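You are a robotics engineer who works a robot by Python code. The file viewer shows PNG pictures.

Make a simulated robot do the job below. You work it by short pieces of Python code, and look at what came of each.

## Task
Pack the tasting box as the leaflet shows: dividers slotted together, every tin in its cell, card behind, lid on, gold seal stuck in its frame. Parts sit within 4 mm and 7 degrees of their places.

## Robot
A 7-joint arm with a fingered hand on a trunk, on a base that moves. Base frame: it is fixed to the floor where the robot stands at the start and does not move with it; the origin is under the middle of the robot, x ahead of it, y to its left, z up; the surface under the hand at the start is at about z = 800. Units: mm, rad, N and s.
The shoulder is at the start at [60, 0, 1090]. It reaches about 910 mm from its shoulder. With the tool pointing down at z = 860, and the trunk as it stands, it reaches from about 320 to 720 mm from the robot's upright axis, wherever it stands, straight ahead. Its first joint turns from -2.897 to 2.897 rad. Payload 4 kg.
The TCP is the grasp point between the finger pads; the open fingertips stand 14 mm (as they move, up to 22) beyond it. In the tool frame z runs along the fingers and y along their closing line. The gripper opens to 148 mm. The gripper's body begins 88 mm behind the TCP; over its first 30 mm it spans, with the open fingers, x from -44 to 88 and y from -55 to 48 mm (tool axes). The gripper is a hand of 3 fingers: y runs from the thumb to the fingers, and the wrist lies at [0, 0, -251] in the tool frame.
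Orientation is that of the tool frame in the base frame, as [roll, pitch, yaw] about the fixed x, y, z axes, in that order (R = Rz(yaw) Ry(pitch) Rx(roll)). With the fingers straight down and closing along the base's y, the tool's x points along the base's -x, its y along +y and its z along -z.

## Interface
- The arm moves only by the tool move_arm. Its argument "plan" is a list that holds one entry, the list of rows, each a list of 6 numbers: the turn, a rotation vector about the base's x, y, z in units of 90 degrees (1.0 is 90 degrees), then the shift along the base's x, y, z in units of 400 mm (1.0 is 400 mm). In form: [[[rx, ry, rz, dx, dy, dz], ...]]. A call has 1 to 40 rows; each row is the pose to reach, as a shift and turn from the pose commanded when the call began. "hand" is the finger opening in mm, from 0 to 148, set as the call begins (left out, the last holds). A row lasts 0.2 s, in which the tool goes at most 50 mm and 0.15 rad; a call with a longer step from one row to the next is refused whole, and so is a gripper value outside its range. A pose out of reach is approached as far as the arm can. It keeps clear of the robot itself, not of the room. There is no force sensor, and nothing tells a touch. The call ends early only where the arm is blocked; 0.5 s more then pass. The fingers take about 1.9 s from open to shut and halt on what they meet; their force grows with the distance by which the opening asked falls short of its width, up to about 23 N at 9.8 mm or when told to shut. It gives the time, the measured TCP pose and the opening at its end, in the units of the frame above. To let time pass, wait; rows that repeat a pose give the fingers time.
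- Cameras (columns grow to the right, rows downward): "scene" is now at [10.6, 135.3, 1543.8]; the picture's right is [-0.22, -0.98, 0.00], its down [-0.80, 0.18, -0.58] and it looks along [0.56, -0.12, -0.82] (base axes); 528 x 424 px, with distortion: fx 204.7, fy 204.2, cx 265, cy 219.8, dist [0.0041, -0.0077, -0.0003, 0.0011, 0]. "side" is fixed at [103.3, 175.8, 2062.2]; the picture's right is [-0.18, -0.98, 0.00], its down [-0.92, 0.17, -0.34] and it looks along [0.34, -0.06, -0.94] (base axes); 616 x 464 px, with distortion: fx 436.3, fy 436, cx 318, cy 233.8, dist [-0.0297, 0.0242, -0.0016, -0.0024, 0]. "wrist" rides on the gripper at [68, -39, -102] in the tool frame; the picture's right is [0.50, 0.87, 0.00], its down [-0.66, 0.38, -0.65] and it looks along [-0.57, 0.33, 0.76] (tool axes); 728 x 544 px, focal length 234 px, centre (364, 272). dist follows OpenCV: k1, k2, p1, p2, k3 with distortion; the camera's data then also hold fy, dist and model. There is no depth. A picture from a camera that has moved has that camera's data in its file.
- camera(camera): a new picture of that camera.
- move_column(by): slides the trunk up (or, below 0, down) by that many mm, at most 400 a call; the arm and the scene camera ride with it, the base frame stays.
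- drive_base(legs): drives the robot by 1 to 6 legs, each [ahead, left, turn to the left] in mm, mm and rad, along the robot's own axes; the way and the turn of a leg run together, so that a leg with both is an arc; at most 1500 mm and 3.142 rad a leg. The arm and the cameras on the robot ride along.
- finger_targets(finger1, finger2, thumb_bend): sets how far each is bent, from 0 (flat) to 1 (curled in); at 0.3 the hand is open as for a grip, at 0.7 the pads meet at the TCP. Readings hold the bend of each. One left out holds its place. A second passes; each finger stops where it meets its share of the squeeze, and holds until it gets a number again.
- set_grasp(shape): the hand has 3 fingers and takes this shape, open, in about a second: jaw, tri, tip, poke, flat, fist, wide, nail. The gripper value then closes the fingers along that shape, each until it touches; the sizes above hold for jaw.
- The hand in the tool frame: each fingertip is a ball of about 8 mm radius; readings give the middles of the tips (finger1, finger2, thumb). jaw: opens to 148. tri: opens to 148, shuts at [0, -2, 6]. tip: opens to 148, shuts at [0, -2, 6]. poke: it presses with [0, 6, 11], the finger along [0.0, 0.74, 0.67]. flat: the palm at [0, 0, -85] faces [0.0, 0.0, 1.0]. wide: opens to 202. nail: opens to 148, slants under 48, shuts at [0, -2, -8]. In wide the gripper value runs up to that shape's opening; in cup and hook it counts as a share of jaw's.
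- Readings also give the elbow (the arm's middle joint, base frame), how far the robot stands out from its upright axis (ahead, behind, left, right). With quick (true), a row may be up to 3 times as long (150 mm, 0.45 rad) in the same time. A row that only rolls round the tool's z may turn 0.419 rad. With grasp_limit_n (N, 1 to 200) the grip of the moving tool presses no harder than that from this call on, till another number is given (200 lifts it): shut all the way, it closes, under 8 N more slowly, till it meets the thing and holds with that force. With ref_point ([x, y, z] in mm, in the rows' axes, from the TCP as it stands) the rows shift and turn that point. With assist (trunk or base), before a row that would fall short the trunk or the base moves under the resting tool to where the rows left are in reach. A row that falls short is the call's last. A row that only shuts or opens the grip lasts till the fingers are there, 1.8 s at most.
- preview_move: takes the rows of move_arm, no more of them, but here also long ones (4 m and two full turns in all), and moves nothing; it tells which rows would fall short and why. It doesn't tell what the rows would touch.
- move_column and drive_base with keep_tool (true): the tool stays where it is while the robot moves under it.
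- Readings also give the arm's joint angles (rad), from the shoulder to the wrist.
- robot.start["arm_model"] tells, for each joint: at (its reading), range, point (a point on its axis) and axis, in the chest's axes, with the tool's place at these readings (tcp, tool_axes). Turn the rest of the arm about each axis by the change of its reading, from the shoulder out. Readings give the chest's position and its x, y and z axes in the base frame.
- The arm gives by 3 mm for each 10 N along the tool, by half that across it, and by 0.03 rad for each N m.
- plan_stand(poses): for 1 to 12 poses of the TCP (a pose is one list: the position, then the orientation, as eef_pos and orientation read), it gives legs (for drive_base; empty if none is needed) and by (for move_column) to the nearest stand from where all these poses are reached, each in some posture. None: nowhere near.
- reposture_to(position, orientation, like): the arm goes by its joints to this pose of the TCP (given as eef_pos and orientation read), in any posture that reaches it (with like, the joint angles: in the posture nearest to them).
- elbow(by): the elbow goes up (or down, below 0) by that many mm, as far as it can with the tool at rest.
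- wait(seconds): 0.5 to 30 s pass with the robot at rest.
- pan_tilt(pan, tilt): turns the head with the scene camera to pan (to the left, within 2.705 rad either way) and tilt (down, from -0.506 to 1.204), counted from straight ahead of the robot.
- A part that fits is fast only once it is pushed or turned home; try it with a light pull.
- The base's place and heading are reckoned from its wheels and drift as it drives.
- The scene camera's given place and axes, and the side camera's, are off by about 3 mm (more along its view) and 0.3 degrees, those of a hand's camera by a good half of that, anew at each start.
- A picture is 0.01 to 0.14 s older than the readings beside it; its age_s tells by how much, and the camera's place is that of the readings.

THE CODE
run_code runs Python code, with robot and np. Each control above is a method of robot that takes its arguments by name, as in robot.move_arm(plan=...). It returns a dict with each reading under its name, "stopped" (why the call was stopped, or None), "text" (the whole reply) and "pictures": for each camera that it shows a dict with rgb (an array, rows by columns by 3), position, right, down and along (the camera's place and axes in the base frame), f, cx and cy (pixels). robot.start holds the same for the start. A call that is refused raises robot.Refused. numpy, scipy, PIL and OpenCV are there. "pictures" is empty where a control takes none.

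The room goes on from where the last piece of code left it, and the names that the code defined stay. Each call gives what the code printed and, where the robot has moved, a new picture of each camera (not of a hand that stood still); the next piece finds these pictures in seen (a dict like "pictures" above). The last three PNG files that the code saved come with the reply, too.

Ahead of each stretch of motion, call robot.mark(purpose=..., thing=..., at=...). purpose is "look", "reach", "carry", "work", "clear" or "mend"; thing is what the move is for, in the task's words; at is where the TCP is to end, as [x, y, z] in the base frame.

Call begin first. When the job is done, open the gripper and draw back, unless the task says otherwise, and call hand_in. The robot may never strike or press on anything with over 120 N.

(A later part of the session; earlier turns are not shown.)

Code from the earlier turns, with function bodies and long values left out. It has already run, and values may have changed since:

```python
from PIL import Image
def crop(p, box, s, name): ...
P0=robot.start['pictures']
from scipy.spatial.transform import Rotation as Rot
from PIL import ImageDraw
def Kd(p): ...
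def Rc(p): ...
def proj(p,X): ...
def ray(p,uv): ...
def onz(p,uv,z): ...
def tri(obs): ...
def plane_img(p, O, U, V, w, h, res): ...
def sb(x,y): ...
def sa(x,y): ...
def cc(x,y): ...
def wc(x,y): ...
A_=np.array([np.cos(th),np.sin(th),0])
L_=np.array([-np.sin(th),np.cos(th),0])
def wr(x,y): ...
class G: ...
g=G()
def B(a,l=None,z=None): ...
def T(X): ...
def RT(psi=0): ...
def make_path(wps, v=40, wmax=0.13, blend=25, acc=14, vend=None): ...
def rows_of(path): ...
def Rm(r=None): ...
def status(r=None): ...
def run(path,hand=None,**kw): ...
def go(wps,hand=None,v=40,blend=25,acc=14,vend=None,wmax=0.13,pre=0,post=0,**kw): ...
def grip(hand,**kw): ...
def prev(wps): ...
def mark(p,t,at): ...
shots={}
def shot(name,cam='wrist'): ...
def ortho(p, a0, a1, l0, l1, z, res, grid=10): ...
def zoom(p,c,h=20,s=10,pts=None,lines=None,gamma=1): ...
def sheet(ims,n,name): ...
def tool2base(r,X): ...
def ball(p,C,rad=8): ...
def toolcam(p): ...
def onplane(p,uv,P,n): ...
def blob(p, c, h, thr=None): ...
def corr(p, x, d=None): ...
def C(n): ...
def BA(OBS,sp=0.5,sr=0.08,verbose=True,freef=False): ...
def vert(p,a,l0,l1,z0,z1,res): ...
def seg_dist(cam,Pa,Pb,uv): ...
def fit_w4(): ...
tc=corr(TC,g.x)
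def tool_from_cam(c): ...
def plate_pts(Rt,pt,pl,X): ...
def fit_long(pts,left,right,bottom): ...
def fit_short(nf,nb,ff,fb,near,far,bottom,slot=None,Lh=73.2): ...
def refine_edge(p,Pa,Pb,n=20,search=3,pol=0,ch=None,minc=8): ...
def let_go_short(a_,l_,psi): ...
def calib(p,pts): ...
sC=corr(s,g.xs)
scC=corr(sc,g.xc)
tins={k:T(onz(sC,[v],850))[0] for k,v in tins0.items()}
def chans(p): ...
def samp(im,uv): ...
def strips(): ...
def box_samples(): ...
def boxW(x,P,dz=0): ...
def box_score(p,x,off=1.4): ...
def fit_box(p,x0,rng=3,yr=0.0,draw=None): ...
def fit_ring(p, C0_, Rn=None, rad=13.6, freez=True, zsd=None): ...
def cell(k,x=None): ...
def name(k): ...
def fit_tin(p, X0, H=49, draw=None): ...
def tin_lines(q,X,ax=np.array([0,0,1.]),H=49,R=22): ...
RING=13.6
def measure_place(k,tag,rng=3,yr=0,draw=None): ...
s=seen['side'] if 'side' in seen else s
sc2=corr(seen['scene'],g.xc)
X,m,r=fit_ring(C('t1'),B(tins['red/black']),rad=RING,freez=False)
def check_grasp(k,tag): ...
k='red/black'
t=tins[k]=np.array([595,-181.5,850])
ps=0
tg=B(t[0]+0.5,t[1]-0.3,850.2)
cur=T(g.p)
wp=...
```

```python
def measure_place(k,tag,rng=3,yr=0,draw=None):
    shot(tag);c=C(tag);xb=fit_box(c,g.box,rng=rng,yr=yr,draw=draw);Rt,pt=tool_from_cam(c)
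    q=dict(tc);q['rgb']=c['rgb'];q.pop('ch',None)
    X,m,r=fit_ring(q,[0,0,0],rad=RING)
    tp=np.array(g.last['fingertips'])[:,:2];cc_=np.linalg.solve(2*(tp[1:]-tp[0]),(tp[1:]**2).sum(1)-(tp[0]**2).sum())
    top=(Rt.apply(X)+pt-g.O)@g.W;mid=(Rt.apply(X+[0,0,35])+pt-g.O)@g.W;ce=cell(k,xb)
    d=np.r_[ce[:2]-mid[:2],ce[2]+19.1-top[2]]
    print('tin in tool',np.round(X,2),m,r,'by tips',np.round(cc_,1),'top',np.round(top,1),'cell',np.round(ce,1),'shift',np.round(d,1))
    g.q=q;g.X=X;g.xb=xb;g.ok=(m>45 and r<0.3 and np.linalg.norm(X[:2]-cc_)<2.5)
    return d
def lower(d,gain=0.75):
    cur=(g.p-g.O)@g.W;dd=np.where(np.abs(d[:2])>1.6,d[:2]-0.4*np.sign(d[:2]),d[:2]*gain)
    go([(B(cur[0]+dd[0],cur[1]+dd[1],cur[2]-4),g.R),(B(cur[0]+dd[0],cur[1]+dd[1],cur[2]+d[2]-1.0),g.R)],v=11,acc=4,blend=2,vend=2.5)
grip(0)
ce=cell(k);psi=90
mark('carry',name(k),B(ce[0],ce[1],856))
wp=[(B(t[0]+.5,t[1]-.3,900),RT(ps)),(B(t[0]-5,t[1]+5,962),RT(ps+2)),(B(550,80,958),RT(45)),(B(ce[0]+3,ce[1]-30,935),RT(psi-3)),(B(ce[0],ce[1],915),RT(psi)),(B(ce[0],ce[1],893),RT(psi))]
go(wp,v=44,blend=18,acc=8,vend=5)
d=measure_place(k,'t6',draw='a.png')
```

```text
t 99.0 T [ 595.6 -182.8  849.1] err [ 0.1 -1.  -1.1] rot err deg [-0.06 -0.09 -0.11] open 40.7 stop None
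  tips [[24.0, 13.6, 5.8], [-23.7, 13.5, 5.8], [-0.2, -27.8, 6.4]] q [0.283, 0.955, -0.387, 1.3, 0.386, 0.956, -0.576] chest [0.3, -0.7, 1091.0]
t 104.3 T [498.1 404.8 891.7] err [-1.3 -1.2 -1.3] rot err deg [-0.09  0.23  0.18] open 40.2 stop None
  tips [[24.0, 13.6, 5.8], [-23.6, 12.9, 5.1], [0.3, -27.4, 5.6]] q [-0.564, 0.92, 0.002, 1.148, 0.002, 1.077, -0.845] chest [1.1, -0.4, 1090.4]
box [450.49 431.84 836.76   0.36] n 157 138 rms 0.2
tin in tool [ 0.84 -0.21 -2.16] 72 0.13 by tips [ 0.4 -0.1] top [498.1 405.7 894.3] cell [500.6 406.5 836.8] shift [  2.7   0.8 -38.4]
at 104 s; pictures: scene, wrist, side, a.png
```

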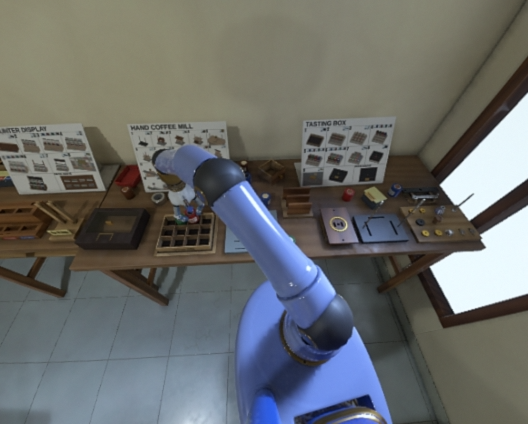

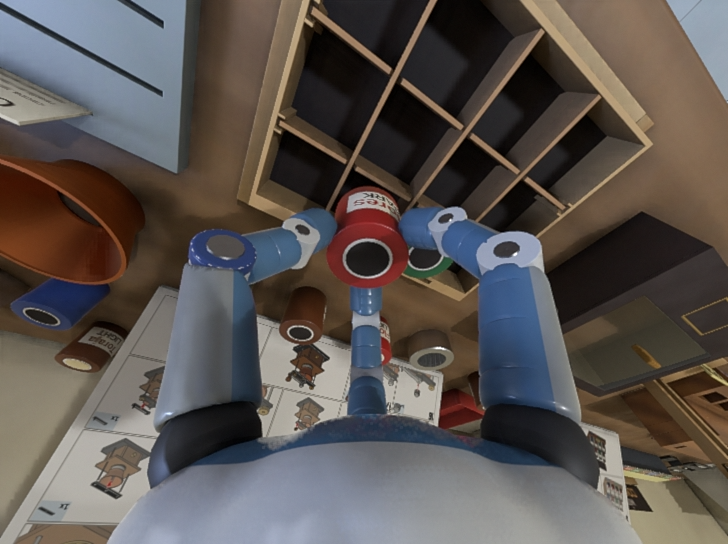

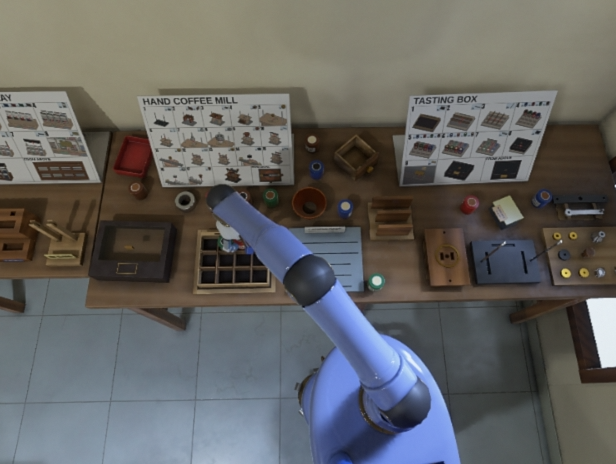

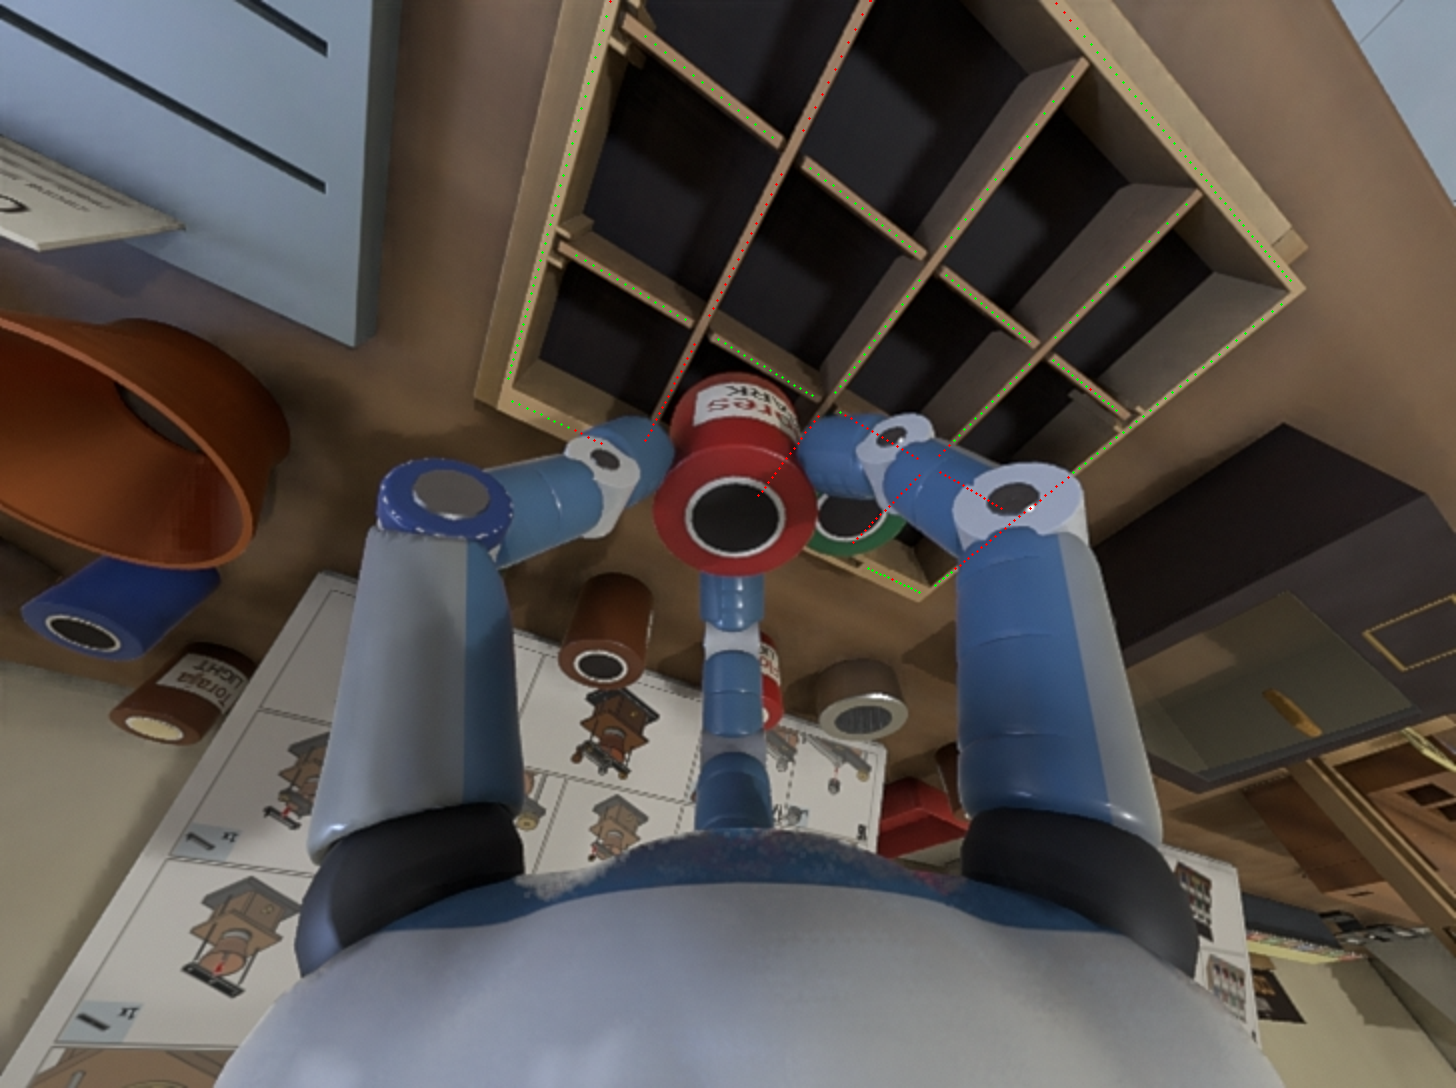

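```python
lower(d)
d=measure_place(k,'t7')
if abs(d[2])<2 and np.abs(d[:2]).max()<2.2:
    mark('clear',name(k),g.p+[0,0,45])
    grip(54)
    d=measure_place(k,'t8')
```

```text
t 106.0 T [500.6 405.9 854.9] err [-1.2 -0.6  1.3] rot err deg [-0.09  0.23  0.18] open 40.3 stop None
  tips [[24.0, 13.6, 5.8], [-23.6, 13.7, 4.9], [-0.3, -26.9, 5.2]] q [-0.56, 0.986, 0.005, 1.143, -0.002, 1.014, -0.843] chest [0.9, -0.6, 1090.5]
box [448.24 431.39 836.56   0.45] n 97 124 rms 0.16
tin in tool [ 1.    0.02 -2.3 ] 72 0.11 by tips [0.2 0.4] top [498.6 406.6 856. ] cell [498.4 406.1 836.6] shift [ 0.  -0.6 -0.4]
t 107.2 T [501.5 406.  852.7] err [-0.3 -0.5 -0.9] rot err deg [-0.09  0.23  0.18] open 53.6 stop None
  tips [[30.5, 16.7, 6.6], [-30.3, 17.1, 5.5], [-0.1, -34.9, 6.5]] q [-0.56, 0.988, 0.005, 1.145, -0.002, 1.011, -0.843] chest [1.1, -0.4, 1090.4]
box [448.39 432.04 836.73   0.52] n 105 122 rms 0.19
tin in tool [ 1.13 -0.16 -3.91] 72 0.13 by tips [-0.  -0.1] top [498.7 407.4 856.4] cell [498.6 406.8 836.7] shift [ 0.1 -0.6 -0.6]
at 107 s; pictures: scene, wrist, side
```

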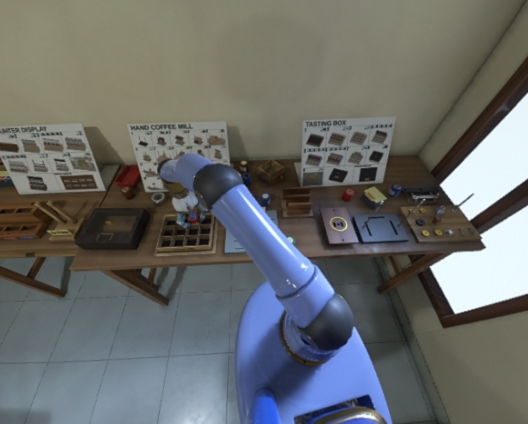

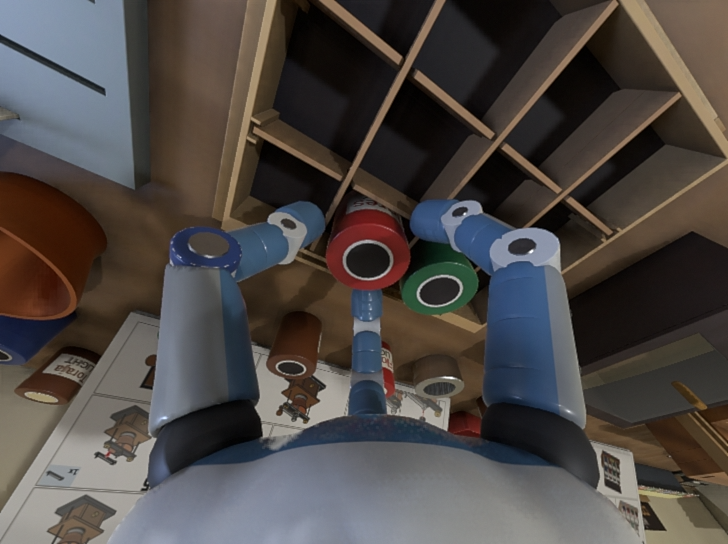

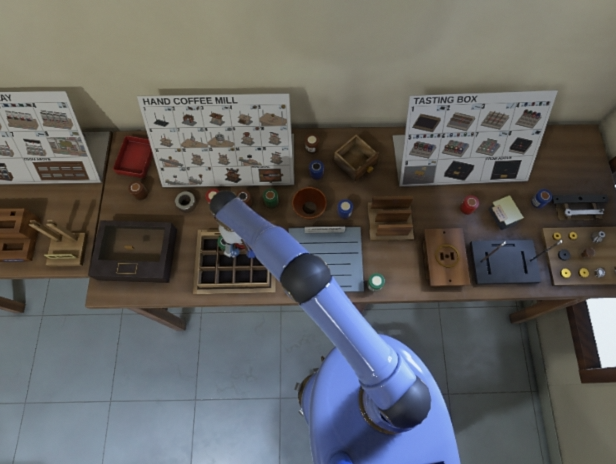

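```python
ims=[]
for n in ('w11','w13','w1'):
    c=C(n);img=plane_img(c,[0,0,1000],[1,0,0],[0,0,-1],420,900,1.0);im=Image.fromarray(img);d_=ImageDraw.Draw(im)
    for z in range(100,1001,50):
        d_.text((2,1000-z-5),str(z),fill=(255,255,0))
        for x in range(50,420,50): d_.ellipse([x-1,1000-z-1,x+1,1000-z+1],fill=(255,255,0))
    for x in range(50,420,50): d_.text((x-8,12),str(x),fill=(255,255,0))
    ims.append(im);print(n,c['position'])
sheet(ims,3,'a.png')
def pose_list(p,R): return [float(x) for x in np.r_[p,R.as_euler('xyz')]]
r=robot.plan_stand(poses=[pose_list(B(683,749,850),RT(60)),pose_list(B(746,185.6,850),RT(30)),pose_list(B(450,456,856),RT(90))]);print(r['text'])
```

```text
w11 [466.10039676 448.82480914 972.02177203]
w13 [363.77572259 170.14548622 962.92731777]
w1 [ 462.35980149  155.85921052 1004.63093812]
legs: [[375.0, 375.0, 0.0]]
by: -300.0
at 107 s; pictures: scene, wrist, side, a.png
```

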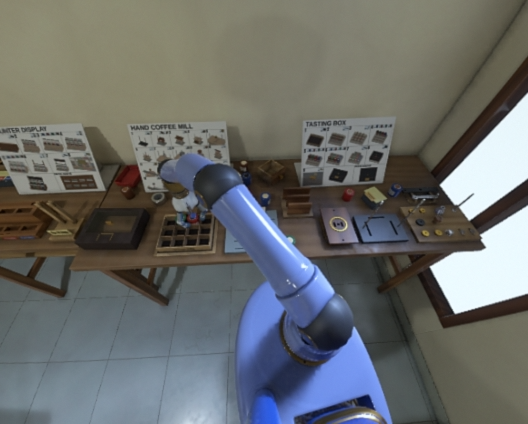

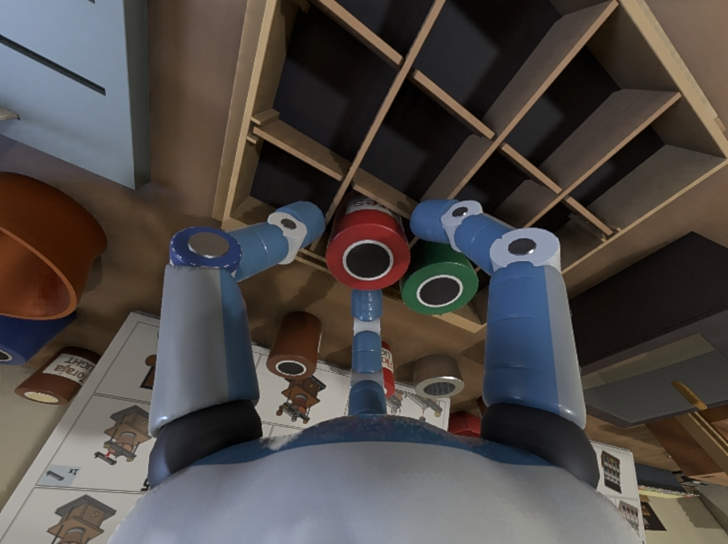

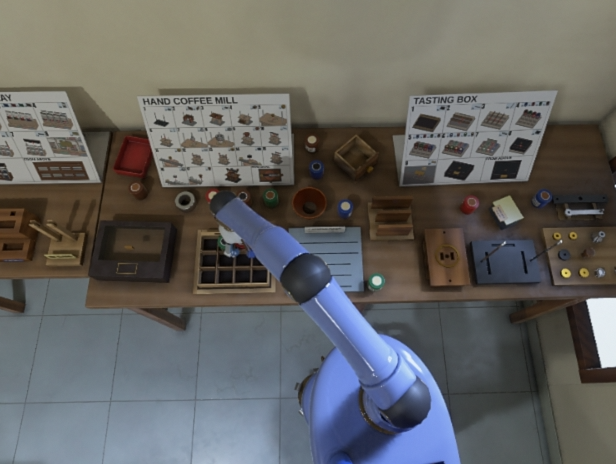

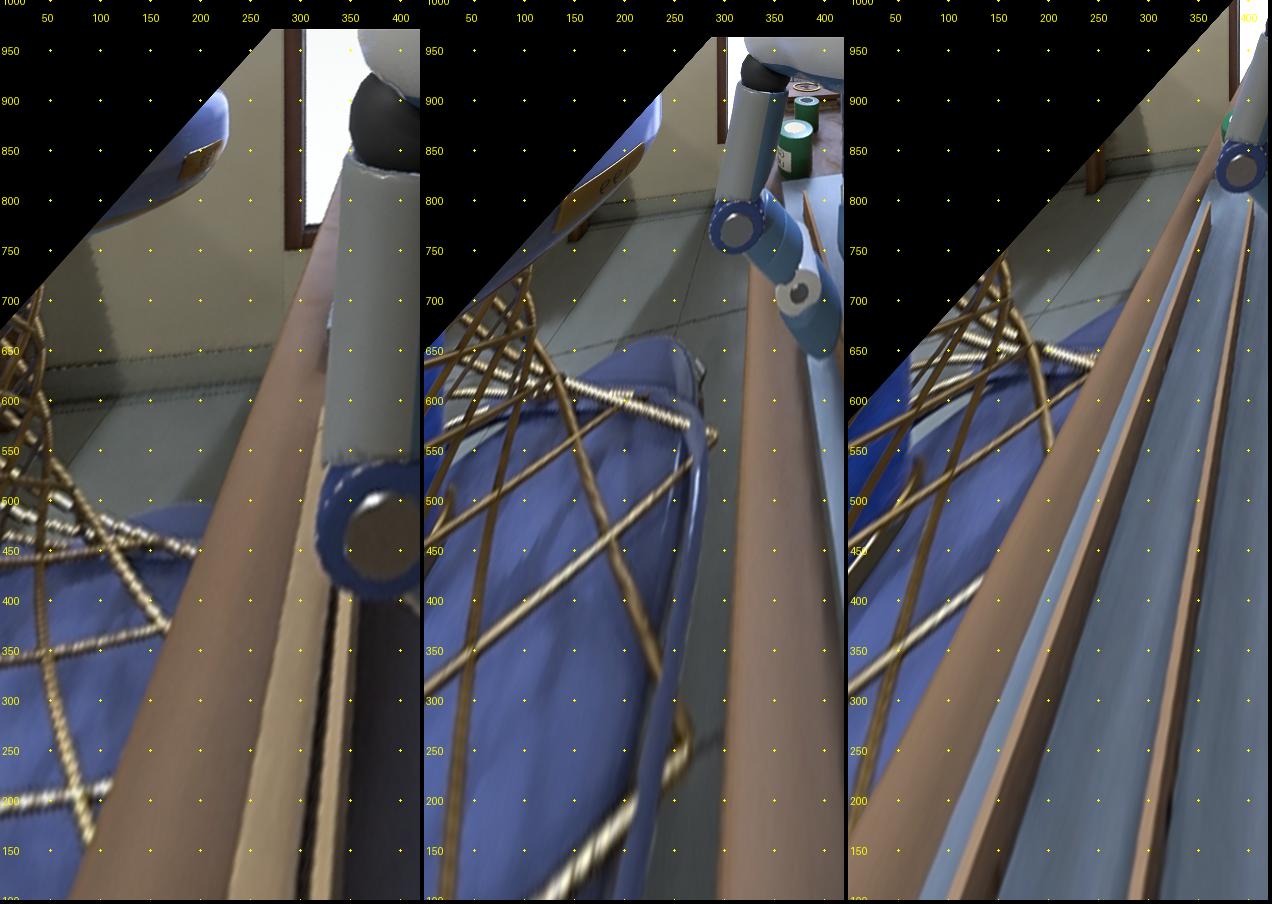

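```python
def sync(r):
    g.last=r;g.p=np.array(r['eef_pos'],float)
    M=Rm(r).as_matrix();ps=np.degrees(np.arctan2(M[:,1]@g.W[:,1],M[:,1]@g.W[:,0]));g.R=RT(ps);status(r);print('psi',round(ps,2),'robot',r['robot x, y, heading'],T(np.r_[r['robot x, y, heading'][:2],0]))
def leg_to(a,l,head_deg=0.3):
    x,y,h=g.last['robot x, y, heading'];tg=B(a,l,0)
    hT=np.arctan2(g.W[1,0],g.W[0,0])+np.radians(head_deg);dh=hT-h
    D=tg[:2]-[x,y];ang=-(h+dh/2);v=np.array([[np.cos(ang),-np.sin(ang)],[np.sin(ang),np.cos(ang)]])@D/np.sinc(dh/2/np.pi)
    return [float(v[0]),float(v[1]),float(dh)]
cur=T(g.p)
go([(B(cur[0]+0.3,cur[1],890),g.R),(B(cur[0]+10,cur[1],920),g.R)],v=35,blend=10)
lg=leg_to(95,400);print(lg)
mark('reach',name('brown/black'),B(646.5,412,850))
r=robot.drive_base(legs=[lg],keep_tool=True);print(r['text']);sync(r)
shot('d1');xb=fit_box(C('d1'),g.box,rng=14,yr=1.5,draw='a.png')
```

```text
t 108.7 T [512.1 407.  920.1] err [0.4 0.5 0.1] rot err deg [-0.09  0.23  0.18] open 53.6 stop None
  tips [[31.3, 16.9, 6.0], [-30.3, 17.1, 5.5], [-0.1, -34.9, 6.5]] q [-0.546, 0.922, 0.012, 1.056, -0.007, 1.166, -0.852] chest [1.2, -0.4, 1090.4]
[129.18437652506827, 388.92919767550745, -0.16357029118347832]
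time: 117.4
eef_pos: [576.0, 329.3, 920.1]
orientation: [3.136, 0.0, 2.967]
opening: 53.6
shape: jaw
bend: [0.55, 0.56, 0.55]
fingertips: [[31.3, 16.9, 6.0], [-30.3, 17.1, 5.5], [-0.1, -34.9, 6.5]]
joint angles: [-0.038, 0.281, -0.024, 2.199, 0.017, 0.661, -1.562]
elbow: [348.9, 364.6, 1402.8]
trunk travel left (down, up): [-525.0, 65.0]
robot x, y, heading: [164.7, 393.7, -0.164]
stands out: [483.0, 329.0, 323.0, 319.0]
chest position: [165.3, 392.2, 1090.0]
chest axes: [[0.986, -0.1669, 0.0], [0.1669, 0.986, 0.0002], [0.0, -0.0002, 1.0]]
head pan, tilt: [-0.218, 0.956]
t 117.4 T [513.8 419.9 920.1] err [0. 0. 0.] rot err deg [ 0.32 -0.    0.  ] open 53.6 stop None
  tips [[31.3, 16.9, 6.0], [-30.3, 17.1, 5.5], [-0.1, -34.9, 6.5]] q [-0.038, 0.281, -0.024, 2.199, 0.017, 0.661, -1.562] chest [165.3, 392.2, 1090.0]
psi 89.5 robot [164.7, 393.7, -0.164] [ 97.5 415.5   0. ]
box [451.43 441.68 836.69   0.5 ] n 155 145 rms 0.19
at 117 s; pictures: scene, wrist, side, a.png
```

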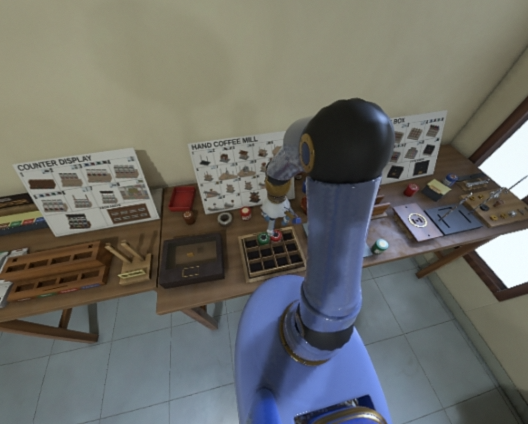

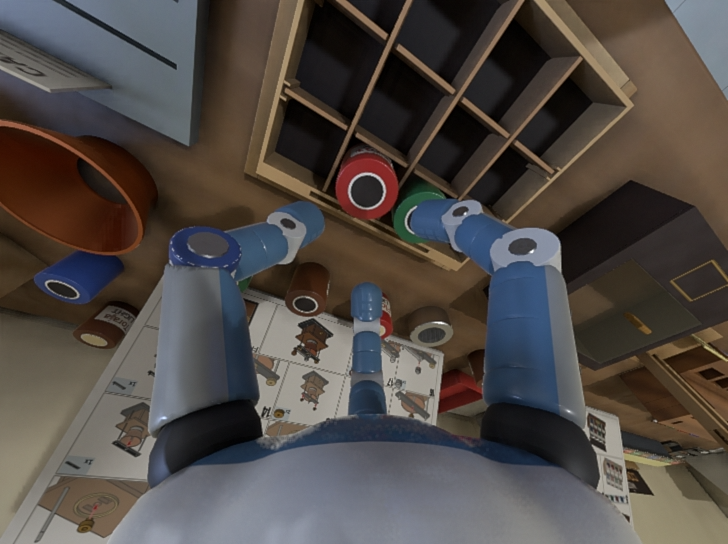

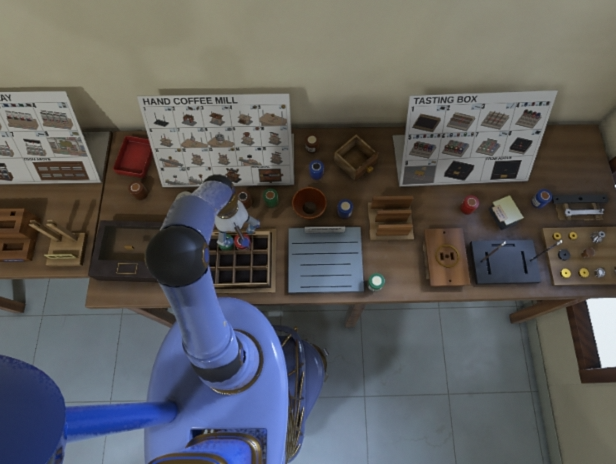

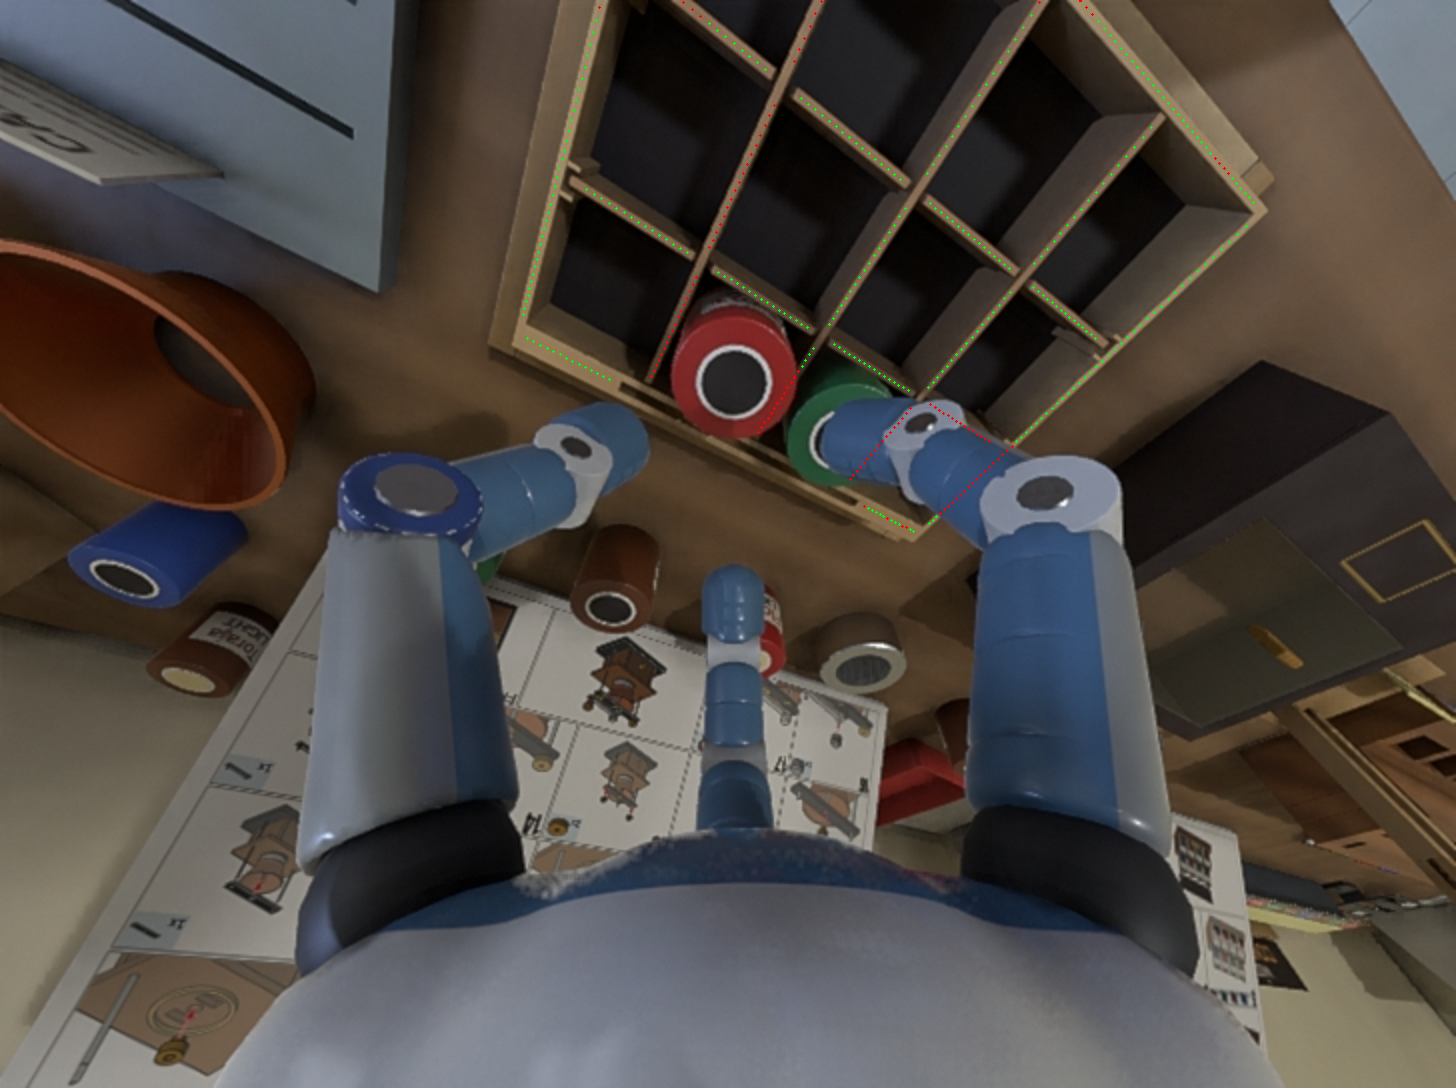

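```python
def reframe(xb):
    # shift and turn my table frame so that the box is again at g.box
    cW=boxW(xb,[0,0])[0]
    g.W=g.W@Rot.from_euler('z',xb[3]-g.box[3],degrees=True).as_matrix()
    g.O=cW-g.W@np.r_[g.box[:2],xb[2]];g.O[2]=0
    print('frame origin',np.round(g.O,1),'robot at',T(np.r_[g.last['robot x, y, heading'][:2],0]),'tool at',T(g.p))
reframe(xb)
def tin_in(tag,k):
    X,m,r=fit_ring(C(tag),B(tins[k]),rad=RING+0.1,freez=False);print(k,T(X),m,r,'was',tins[k]);return T(X)
for kk in ('brown/black','blue/black','brown/white'): tin_in('d1',kk)
def reach_tin(k,ps,via,tag,op=60,z=850.5,zh=895):
    t=tins[k];tg=B(t[0],t[1],z)
    wp=via+[(B(t[0],t[1],zh),RT(ps)),(tg,RT(ps))]
    r=robot.preview_move(plan=[rows_of(make_path(wp))])
    if 'every row is in reach' not in r['text']: print(r['text']);return None
    mark('reach',name(k),tg)
    go(wp,hand=op,v=42,blend=18,vend=4)
    return check_grasp(k,tag)
k='brown/black';ps=58
Xt=reach_tin(k,ps,[],'t9',zh=905)
```

```text
frame origin [4.5 8.8 0. ] robot at [ 95.3 405.8   0. ] tool at [511.6 409.3 920.1]
brown/black [643.9 411.6 850. ] 71 0.43 was [646.5 412.2 850. ]
blue/black [742.6 186.9 850. ] 67 0.39 was [745.9 185.6 850. ]
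brown/white [840.  199.8 850. ] 69 0.37 was [843.4 197.9 850. ]
t 120.1 T [646.2 414.1 850.6] err [-0.3  1.9  0.1] rot err deg [ 0.21 -0.27 -0.19] open 59.5 stop None
  tips [[32.7, 19.1, 6.4], [-33.1, 19.1, 5.8], [-0.3, -38.6, 6.2]] q [-0.098, 0.721, -0.105, 1.705, 0.112, 0.719, -1.079] chest [165.4, 392.4, 1090.0]
tin top in tool frame [-1.1 -2.9 -1.1] 72 0.12 table [645.5 410.6 850.8]
at 120 s; pictures: scene, wrist, side
```

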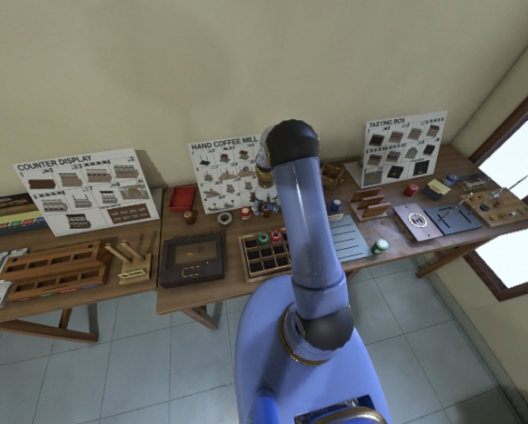

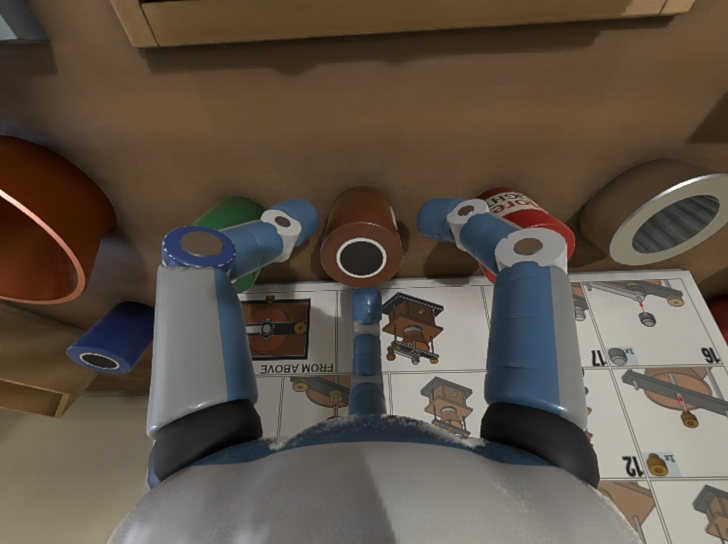

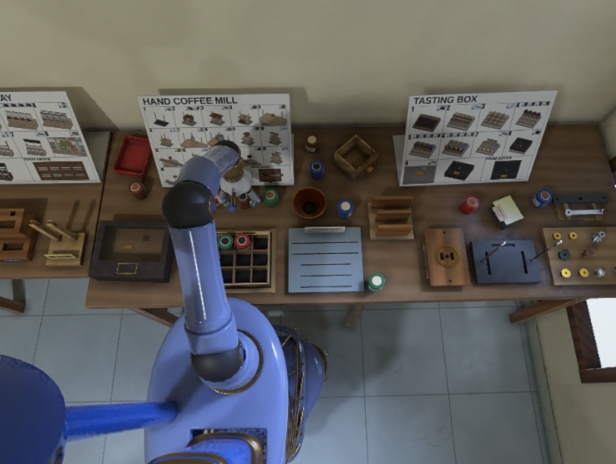

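```python
def trim(f=0.6):
    e=np.array(g.last['eef_pos'])-g.p;e[2]=0;g.p=g.p+f*e
def take(Xt,**kw):
    d=g.R.apply([Xt[0],Xt[1],0]);d[2]=0
    if np.linalg.norm(d)>1.8: run([(g.p+0.85*d,g.R)]*4,hand=0,**kw)
    else: grip(0,**kw)
def carry_tin(k,psi,via,tag,lift=45,zc=925):
    ce=cell(k);cur=(g.p-g.O)@g.W
    mark('carry',name(k),B(ce[0],ce[1],856))
    wp=[(g.p+[0,0,lift],g.R)]+via+[(B(ce[0],ce[1],zc-8),RT(psi)),(B(ce[0],ce[1],892.5),RT(psi))]
    go(wp,v=44,blend=16,acc=8,vend=5)
    return measure_place(k,tag,draw='a.png')
def set_tin(k,d,tag,op=53):
    lower(d)
    d=measure_place(k,tag)
    if abs(d[2])<2 and np.abs(d[:2]).max()<2.4:
        mark('clear',name(k),g.p+[0,0,45]);grip(op);return True
    print('NOT released');return False
trim();take(Xt)
d=carry_tin(k,38,[(B(640,416,925),RT(56))],'t10')
```

```text
t 121.4 T [646.3 412.2 849.1] err [ 0.5  1.4 -1.4] rot err deg [ 0.21 -0.27 -0.19] open 42.1 stop None
  tips [[23.4, 14.1, 5.4], [-24.1, 14.5, 5.0], [-0.4, -28.0, 5.5]] q [-0.093, 0.717, -0.105, 1.707, 0.112, 0.717, -1.084] chest [165.4, 392.4, 1090.0]
t 124.3 T [499.5 506.7 891.7] err [ 0.7  0.3 -0.8] rot err deg [0.25 0.15 0.16] open 41.5 stop None
  tips [[23.3, 12.8, 5.6], [-24.1, 14.3, 6.0], [-0.3, -27.9, 4.6]] q [-0.447, 0.356, -0.178, 2.21, 0.119, 0.585, -0.489] chest [165.4, 392.5, 1089.7]
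box [450.9  430.63 835.1    0.44] n 159 158 rms 0.18
tin in tool [-0.24 -1.36 -1.22] 72 0.13 by tips [-0.8 -0.4] top [498.1 505.  891.5] cell [500.3 505.8 835.1] shift [  2.4   0.7 -37.3]
at 124 s; pictures: scene, wrist, side, a.png
```

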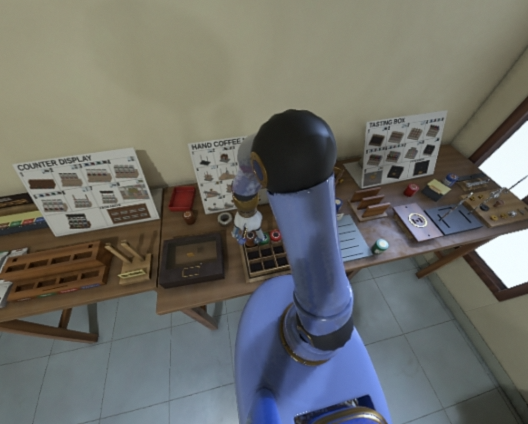

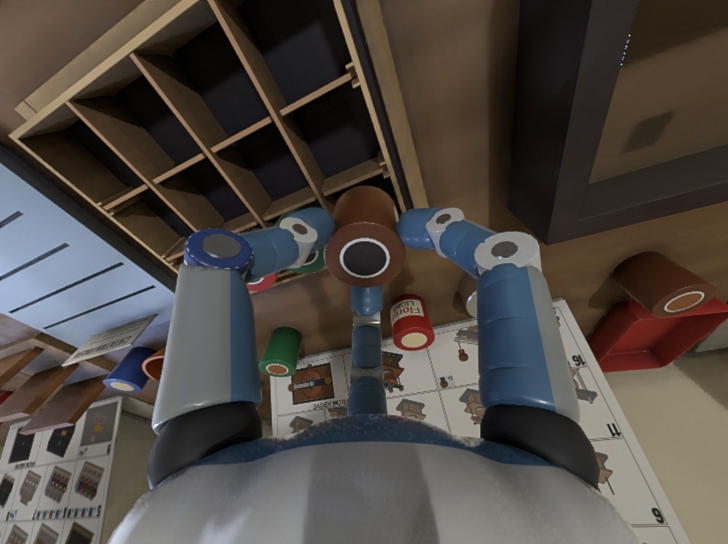

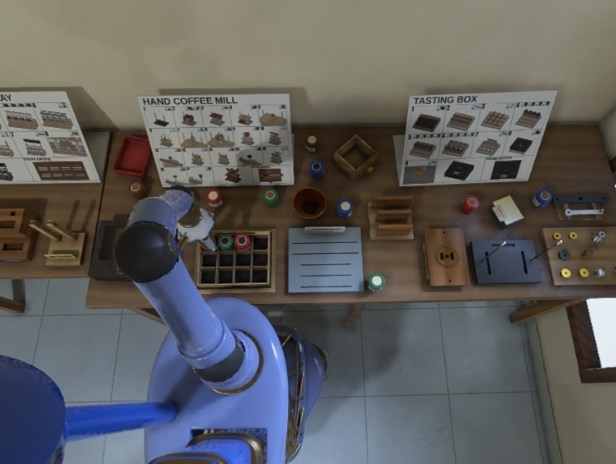

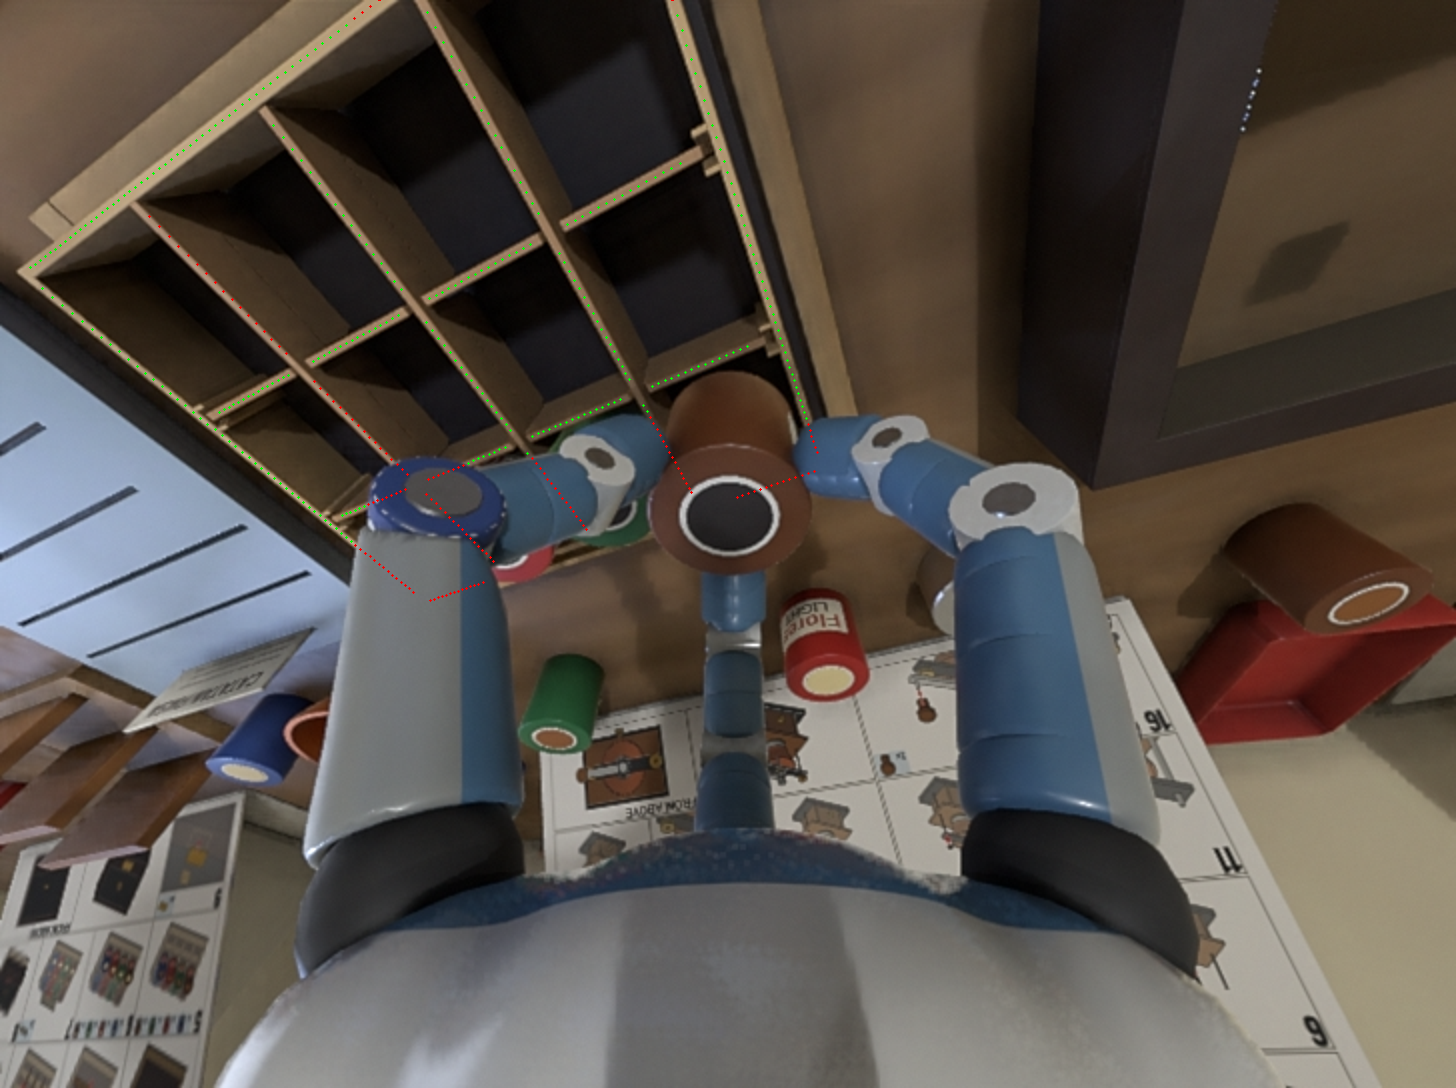

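```python
set_tin(k,d,'t11')
tin_in('t10','brown/brown');tin_in('t9','blue/black')
W0=np.eye(3);W0[:,0]=A_;W0[:,1]=L_
def T0(X): return np.round(np.array(X)@W0,1)
for nm,o in (('drawer L',[(sC,sb(1145,152)),(scC,cc(890,262))]),('drawer F',[(sC,sb(1240,235)),(scC,cc(950,292))]),('drawer B',[(sC,sb(1243,68)),(scC,cc(952,224))]),('drawer R',[(sC,sb(1340,150)),(scC,cc(1017,254))]),('bowl',[(sC,sb(1033,372)),(scC,cc(815,380))])):
    X,r=tri(o);print(nm,T0(X),r)
print('tray',T0(onz(sC,[sb(150,218),sb(285,238),sb(215,75)],830)))
print('lid top',T0(onz(sC,[sb(92,455),sb(412,462),sb(378,712),sb(40,697)],862)))
ortho(C('t9'),560,780,130,300,862,0.2).save('a.png')
```

```text
t 126.0 T [500.7 507.3 854.5] err [-0.1  0.3  0.3] rot err deg [-0.06 -0.38  0.16] open 42.1 stop None
  tips [[23.3, 12.8, 5.6], [-24.0, 14.0, 5.1], [-0.3, -27.9, 4.6]] q [-0.426, 0.454, -0.152, 2.22, 0.145, 0.471, -0.51] chest [165.0, 392.5, 1089.9]
box [450.6  431.23 836.27   0.38] n 90 110 rms 0.24
tin in tool [-0.26 -1.22 -1.53] 72 0.1 by tips [-0.7 -0.5] top [499.8 506.1 855.6] cell [500.1 506.4 836.3] shift [ 0.1  0.2 -0.2]
t 127.2 T [501.2 506.1 854.9] err [ 0.4 -0.8  0.7] rot err deg [-0.06 -0.38  0.16] open 53.2 stop None
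  tips [[28.6, 17.3, 6.3], [-28.8, 17.0, 4.9], [-0.1, -34.6, 4.8]] q [-0.424, 0.456, -0.15, 2.22, 0.145, 0.468, -0.511] chest [165.3, 392.4, 1089.7]
brown/brown [680.1 743.6 850. ] 71 0.5 was [683.2 749.2 850. ]
blue/black [747.2 183.2 850. ] 59 0.43 was [745.9 185.6 850. ]
drawer L [782.3 128.3 862.8] [array([-0.2,  0. ]), array([ 0.1, -0. ])]
drawer F [701.4  67.9 890.1] [array([-0.4,  0. ]), array([ 0.2, -0. ])]
drawer B [856.9  54.9 852.2] [array([-0.1,  0. ]), array([ 0.1, -0. ])]
drawer R [775.9  -8.7 873.5] [array([0.4, 0. ]), array([-0.2,  0. ])]
bowl [617.6 208.5 855.9] [array([-0.3,  0.1]), array([ 0.2, -0. ])]
tray [[758.4 834.5 830. ]
 [740.9 736.3 830. ]
 [876.1 804.3 830. ]]
lid top [[563.6 830.3 862. ]
 [555.8 617.5 862. ]
 [386.1 622.1 862. ]
 [398.4 837.5 862. ]]
at 127 s; pictures: scene, wrist, side, a.png
```

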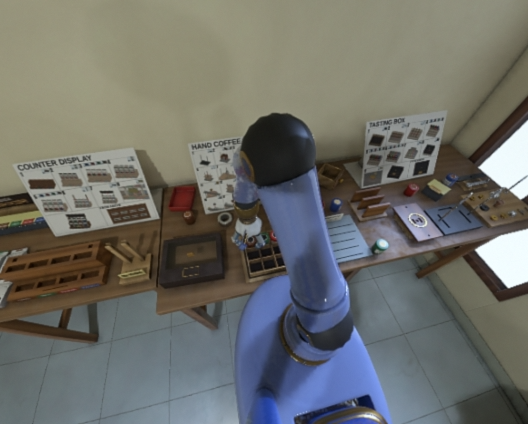

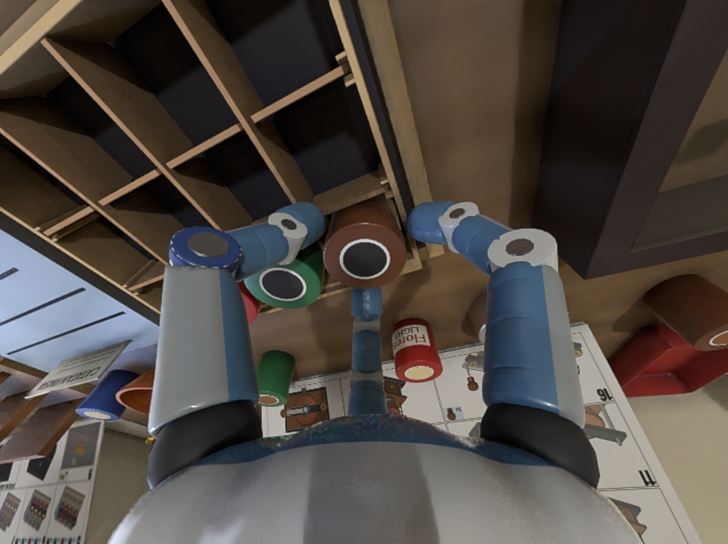

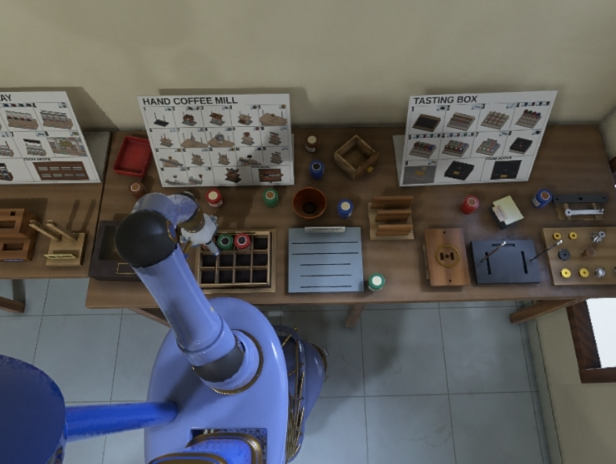

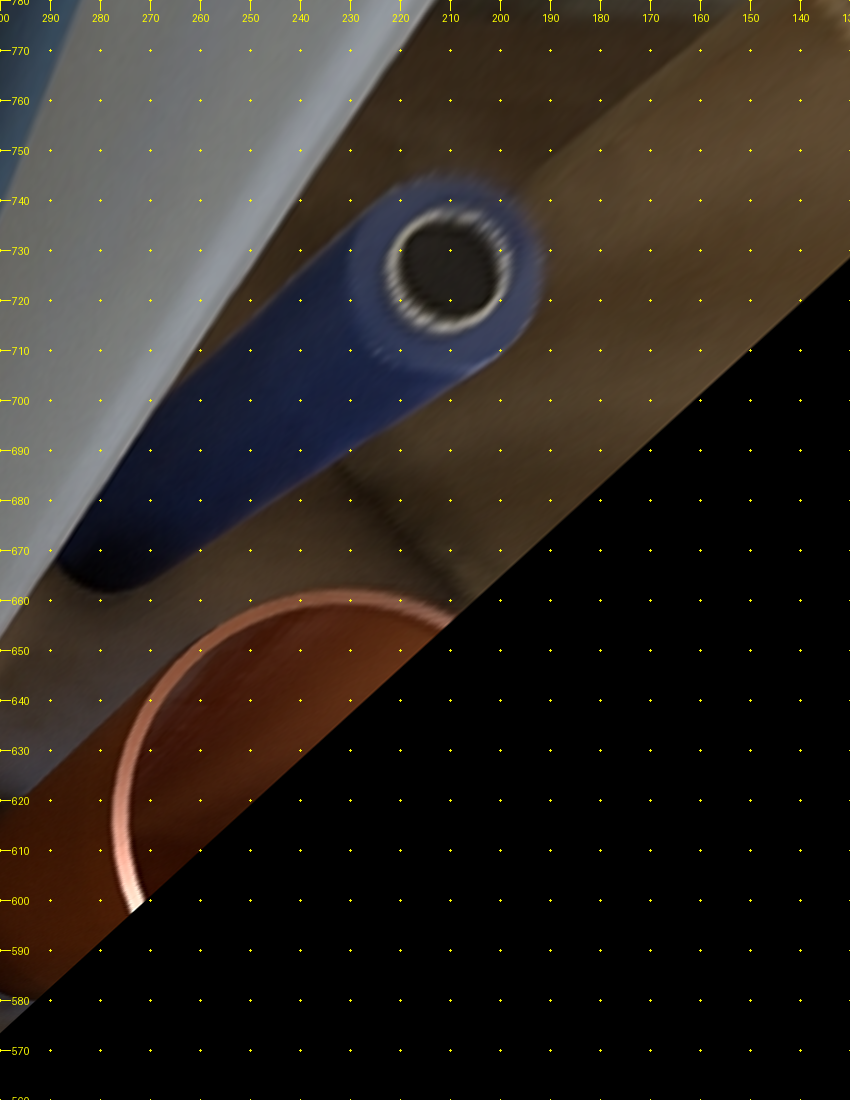

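```python
k='blue/black';tins[k]=np.array([745.5,185.0,850]);ps=60
cur=T(g.p)
Xt=reach_tin(k,ps,[(B(cur[0],cur[1],895),g.R),(B(560,330,925),RT(50)),(B(660,190,928),RT(58))],'t12',op=58,zh=905)
```

```text
t 131.6 T [746.6 185.2 850.1] err [ 1.1  0.2 -0.4] rot err deg [-0.06 -0.17 -0.3 ] open 59.6 stop None
  tips [[32.2, 17.8, 6.4], [-32.0, 19.5, 6.1], [0.3, -36.2, 5.2]] q [0.298, 1.131, -0.133, 0.871, 0.134, 1.143, -1.457] chest [165.3, 392.4, 1090.4]
tin top in tool frame [-0.5 -1.1 -1.1] 72 0.12 table [745.9 184.6 851.1]
at 132 s; pictures: scene, wrist, side
```

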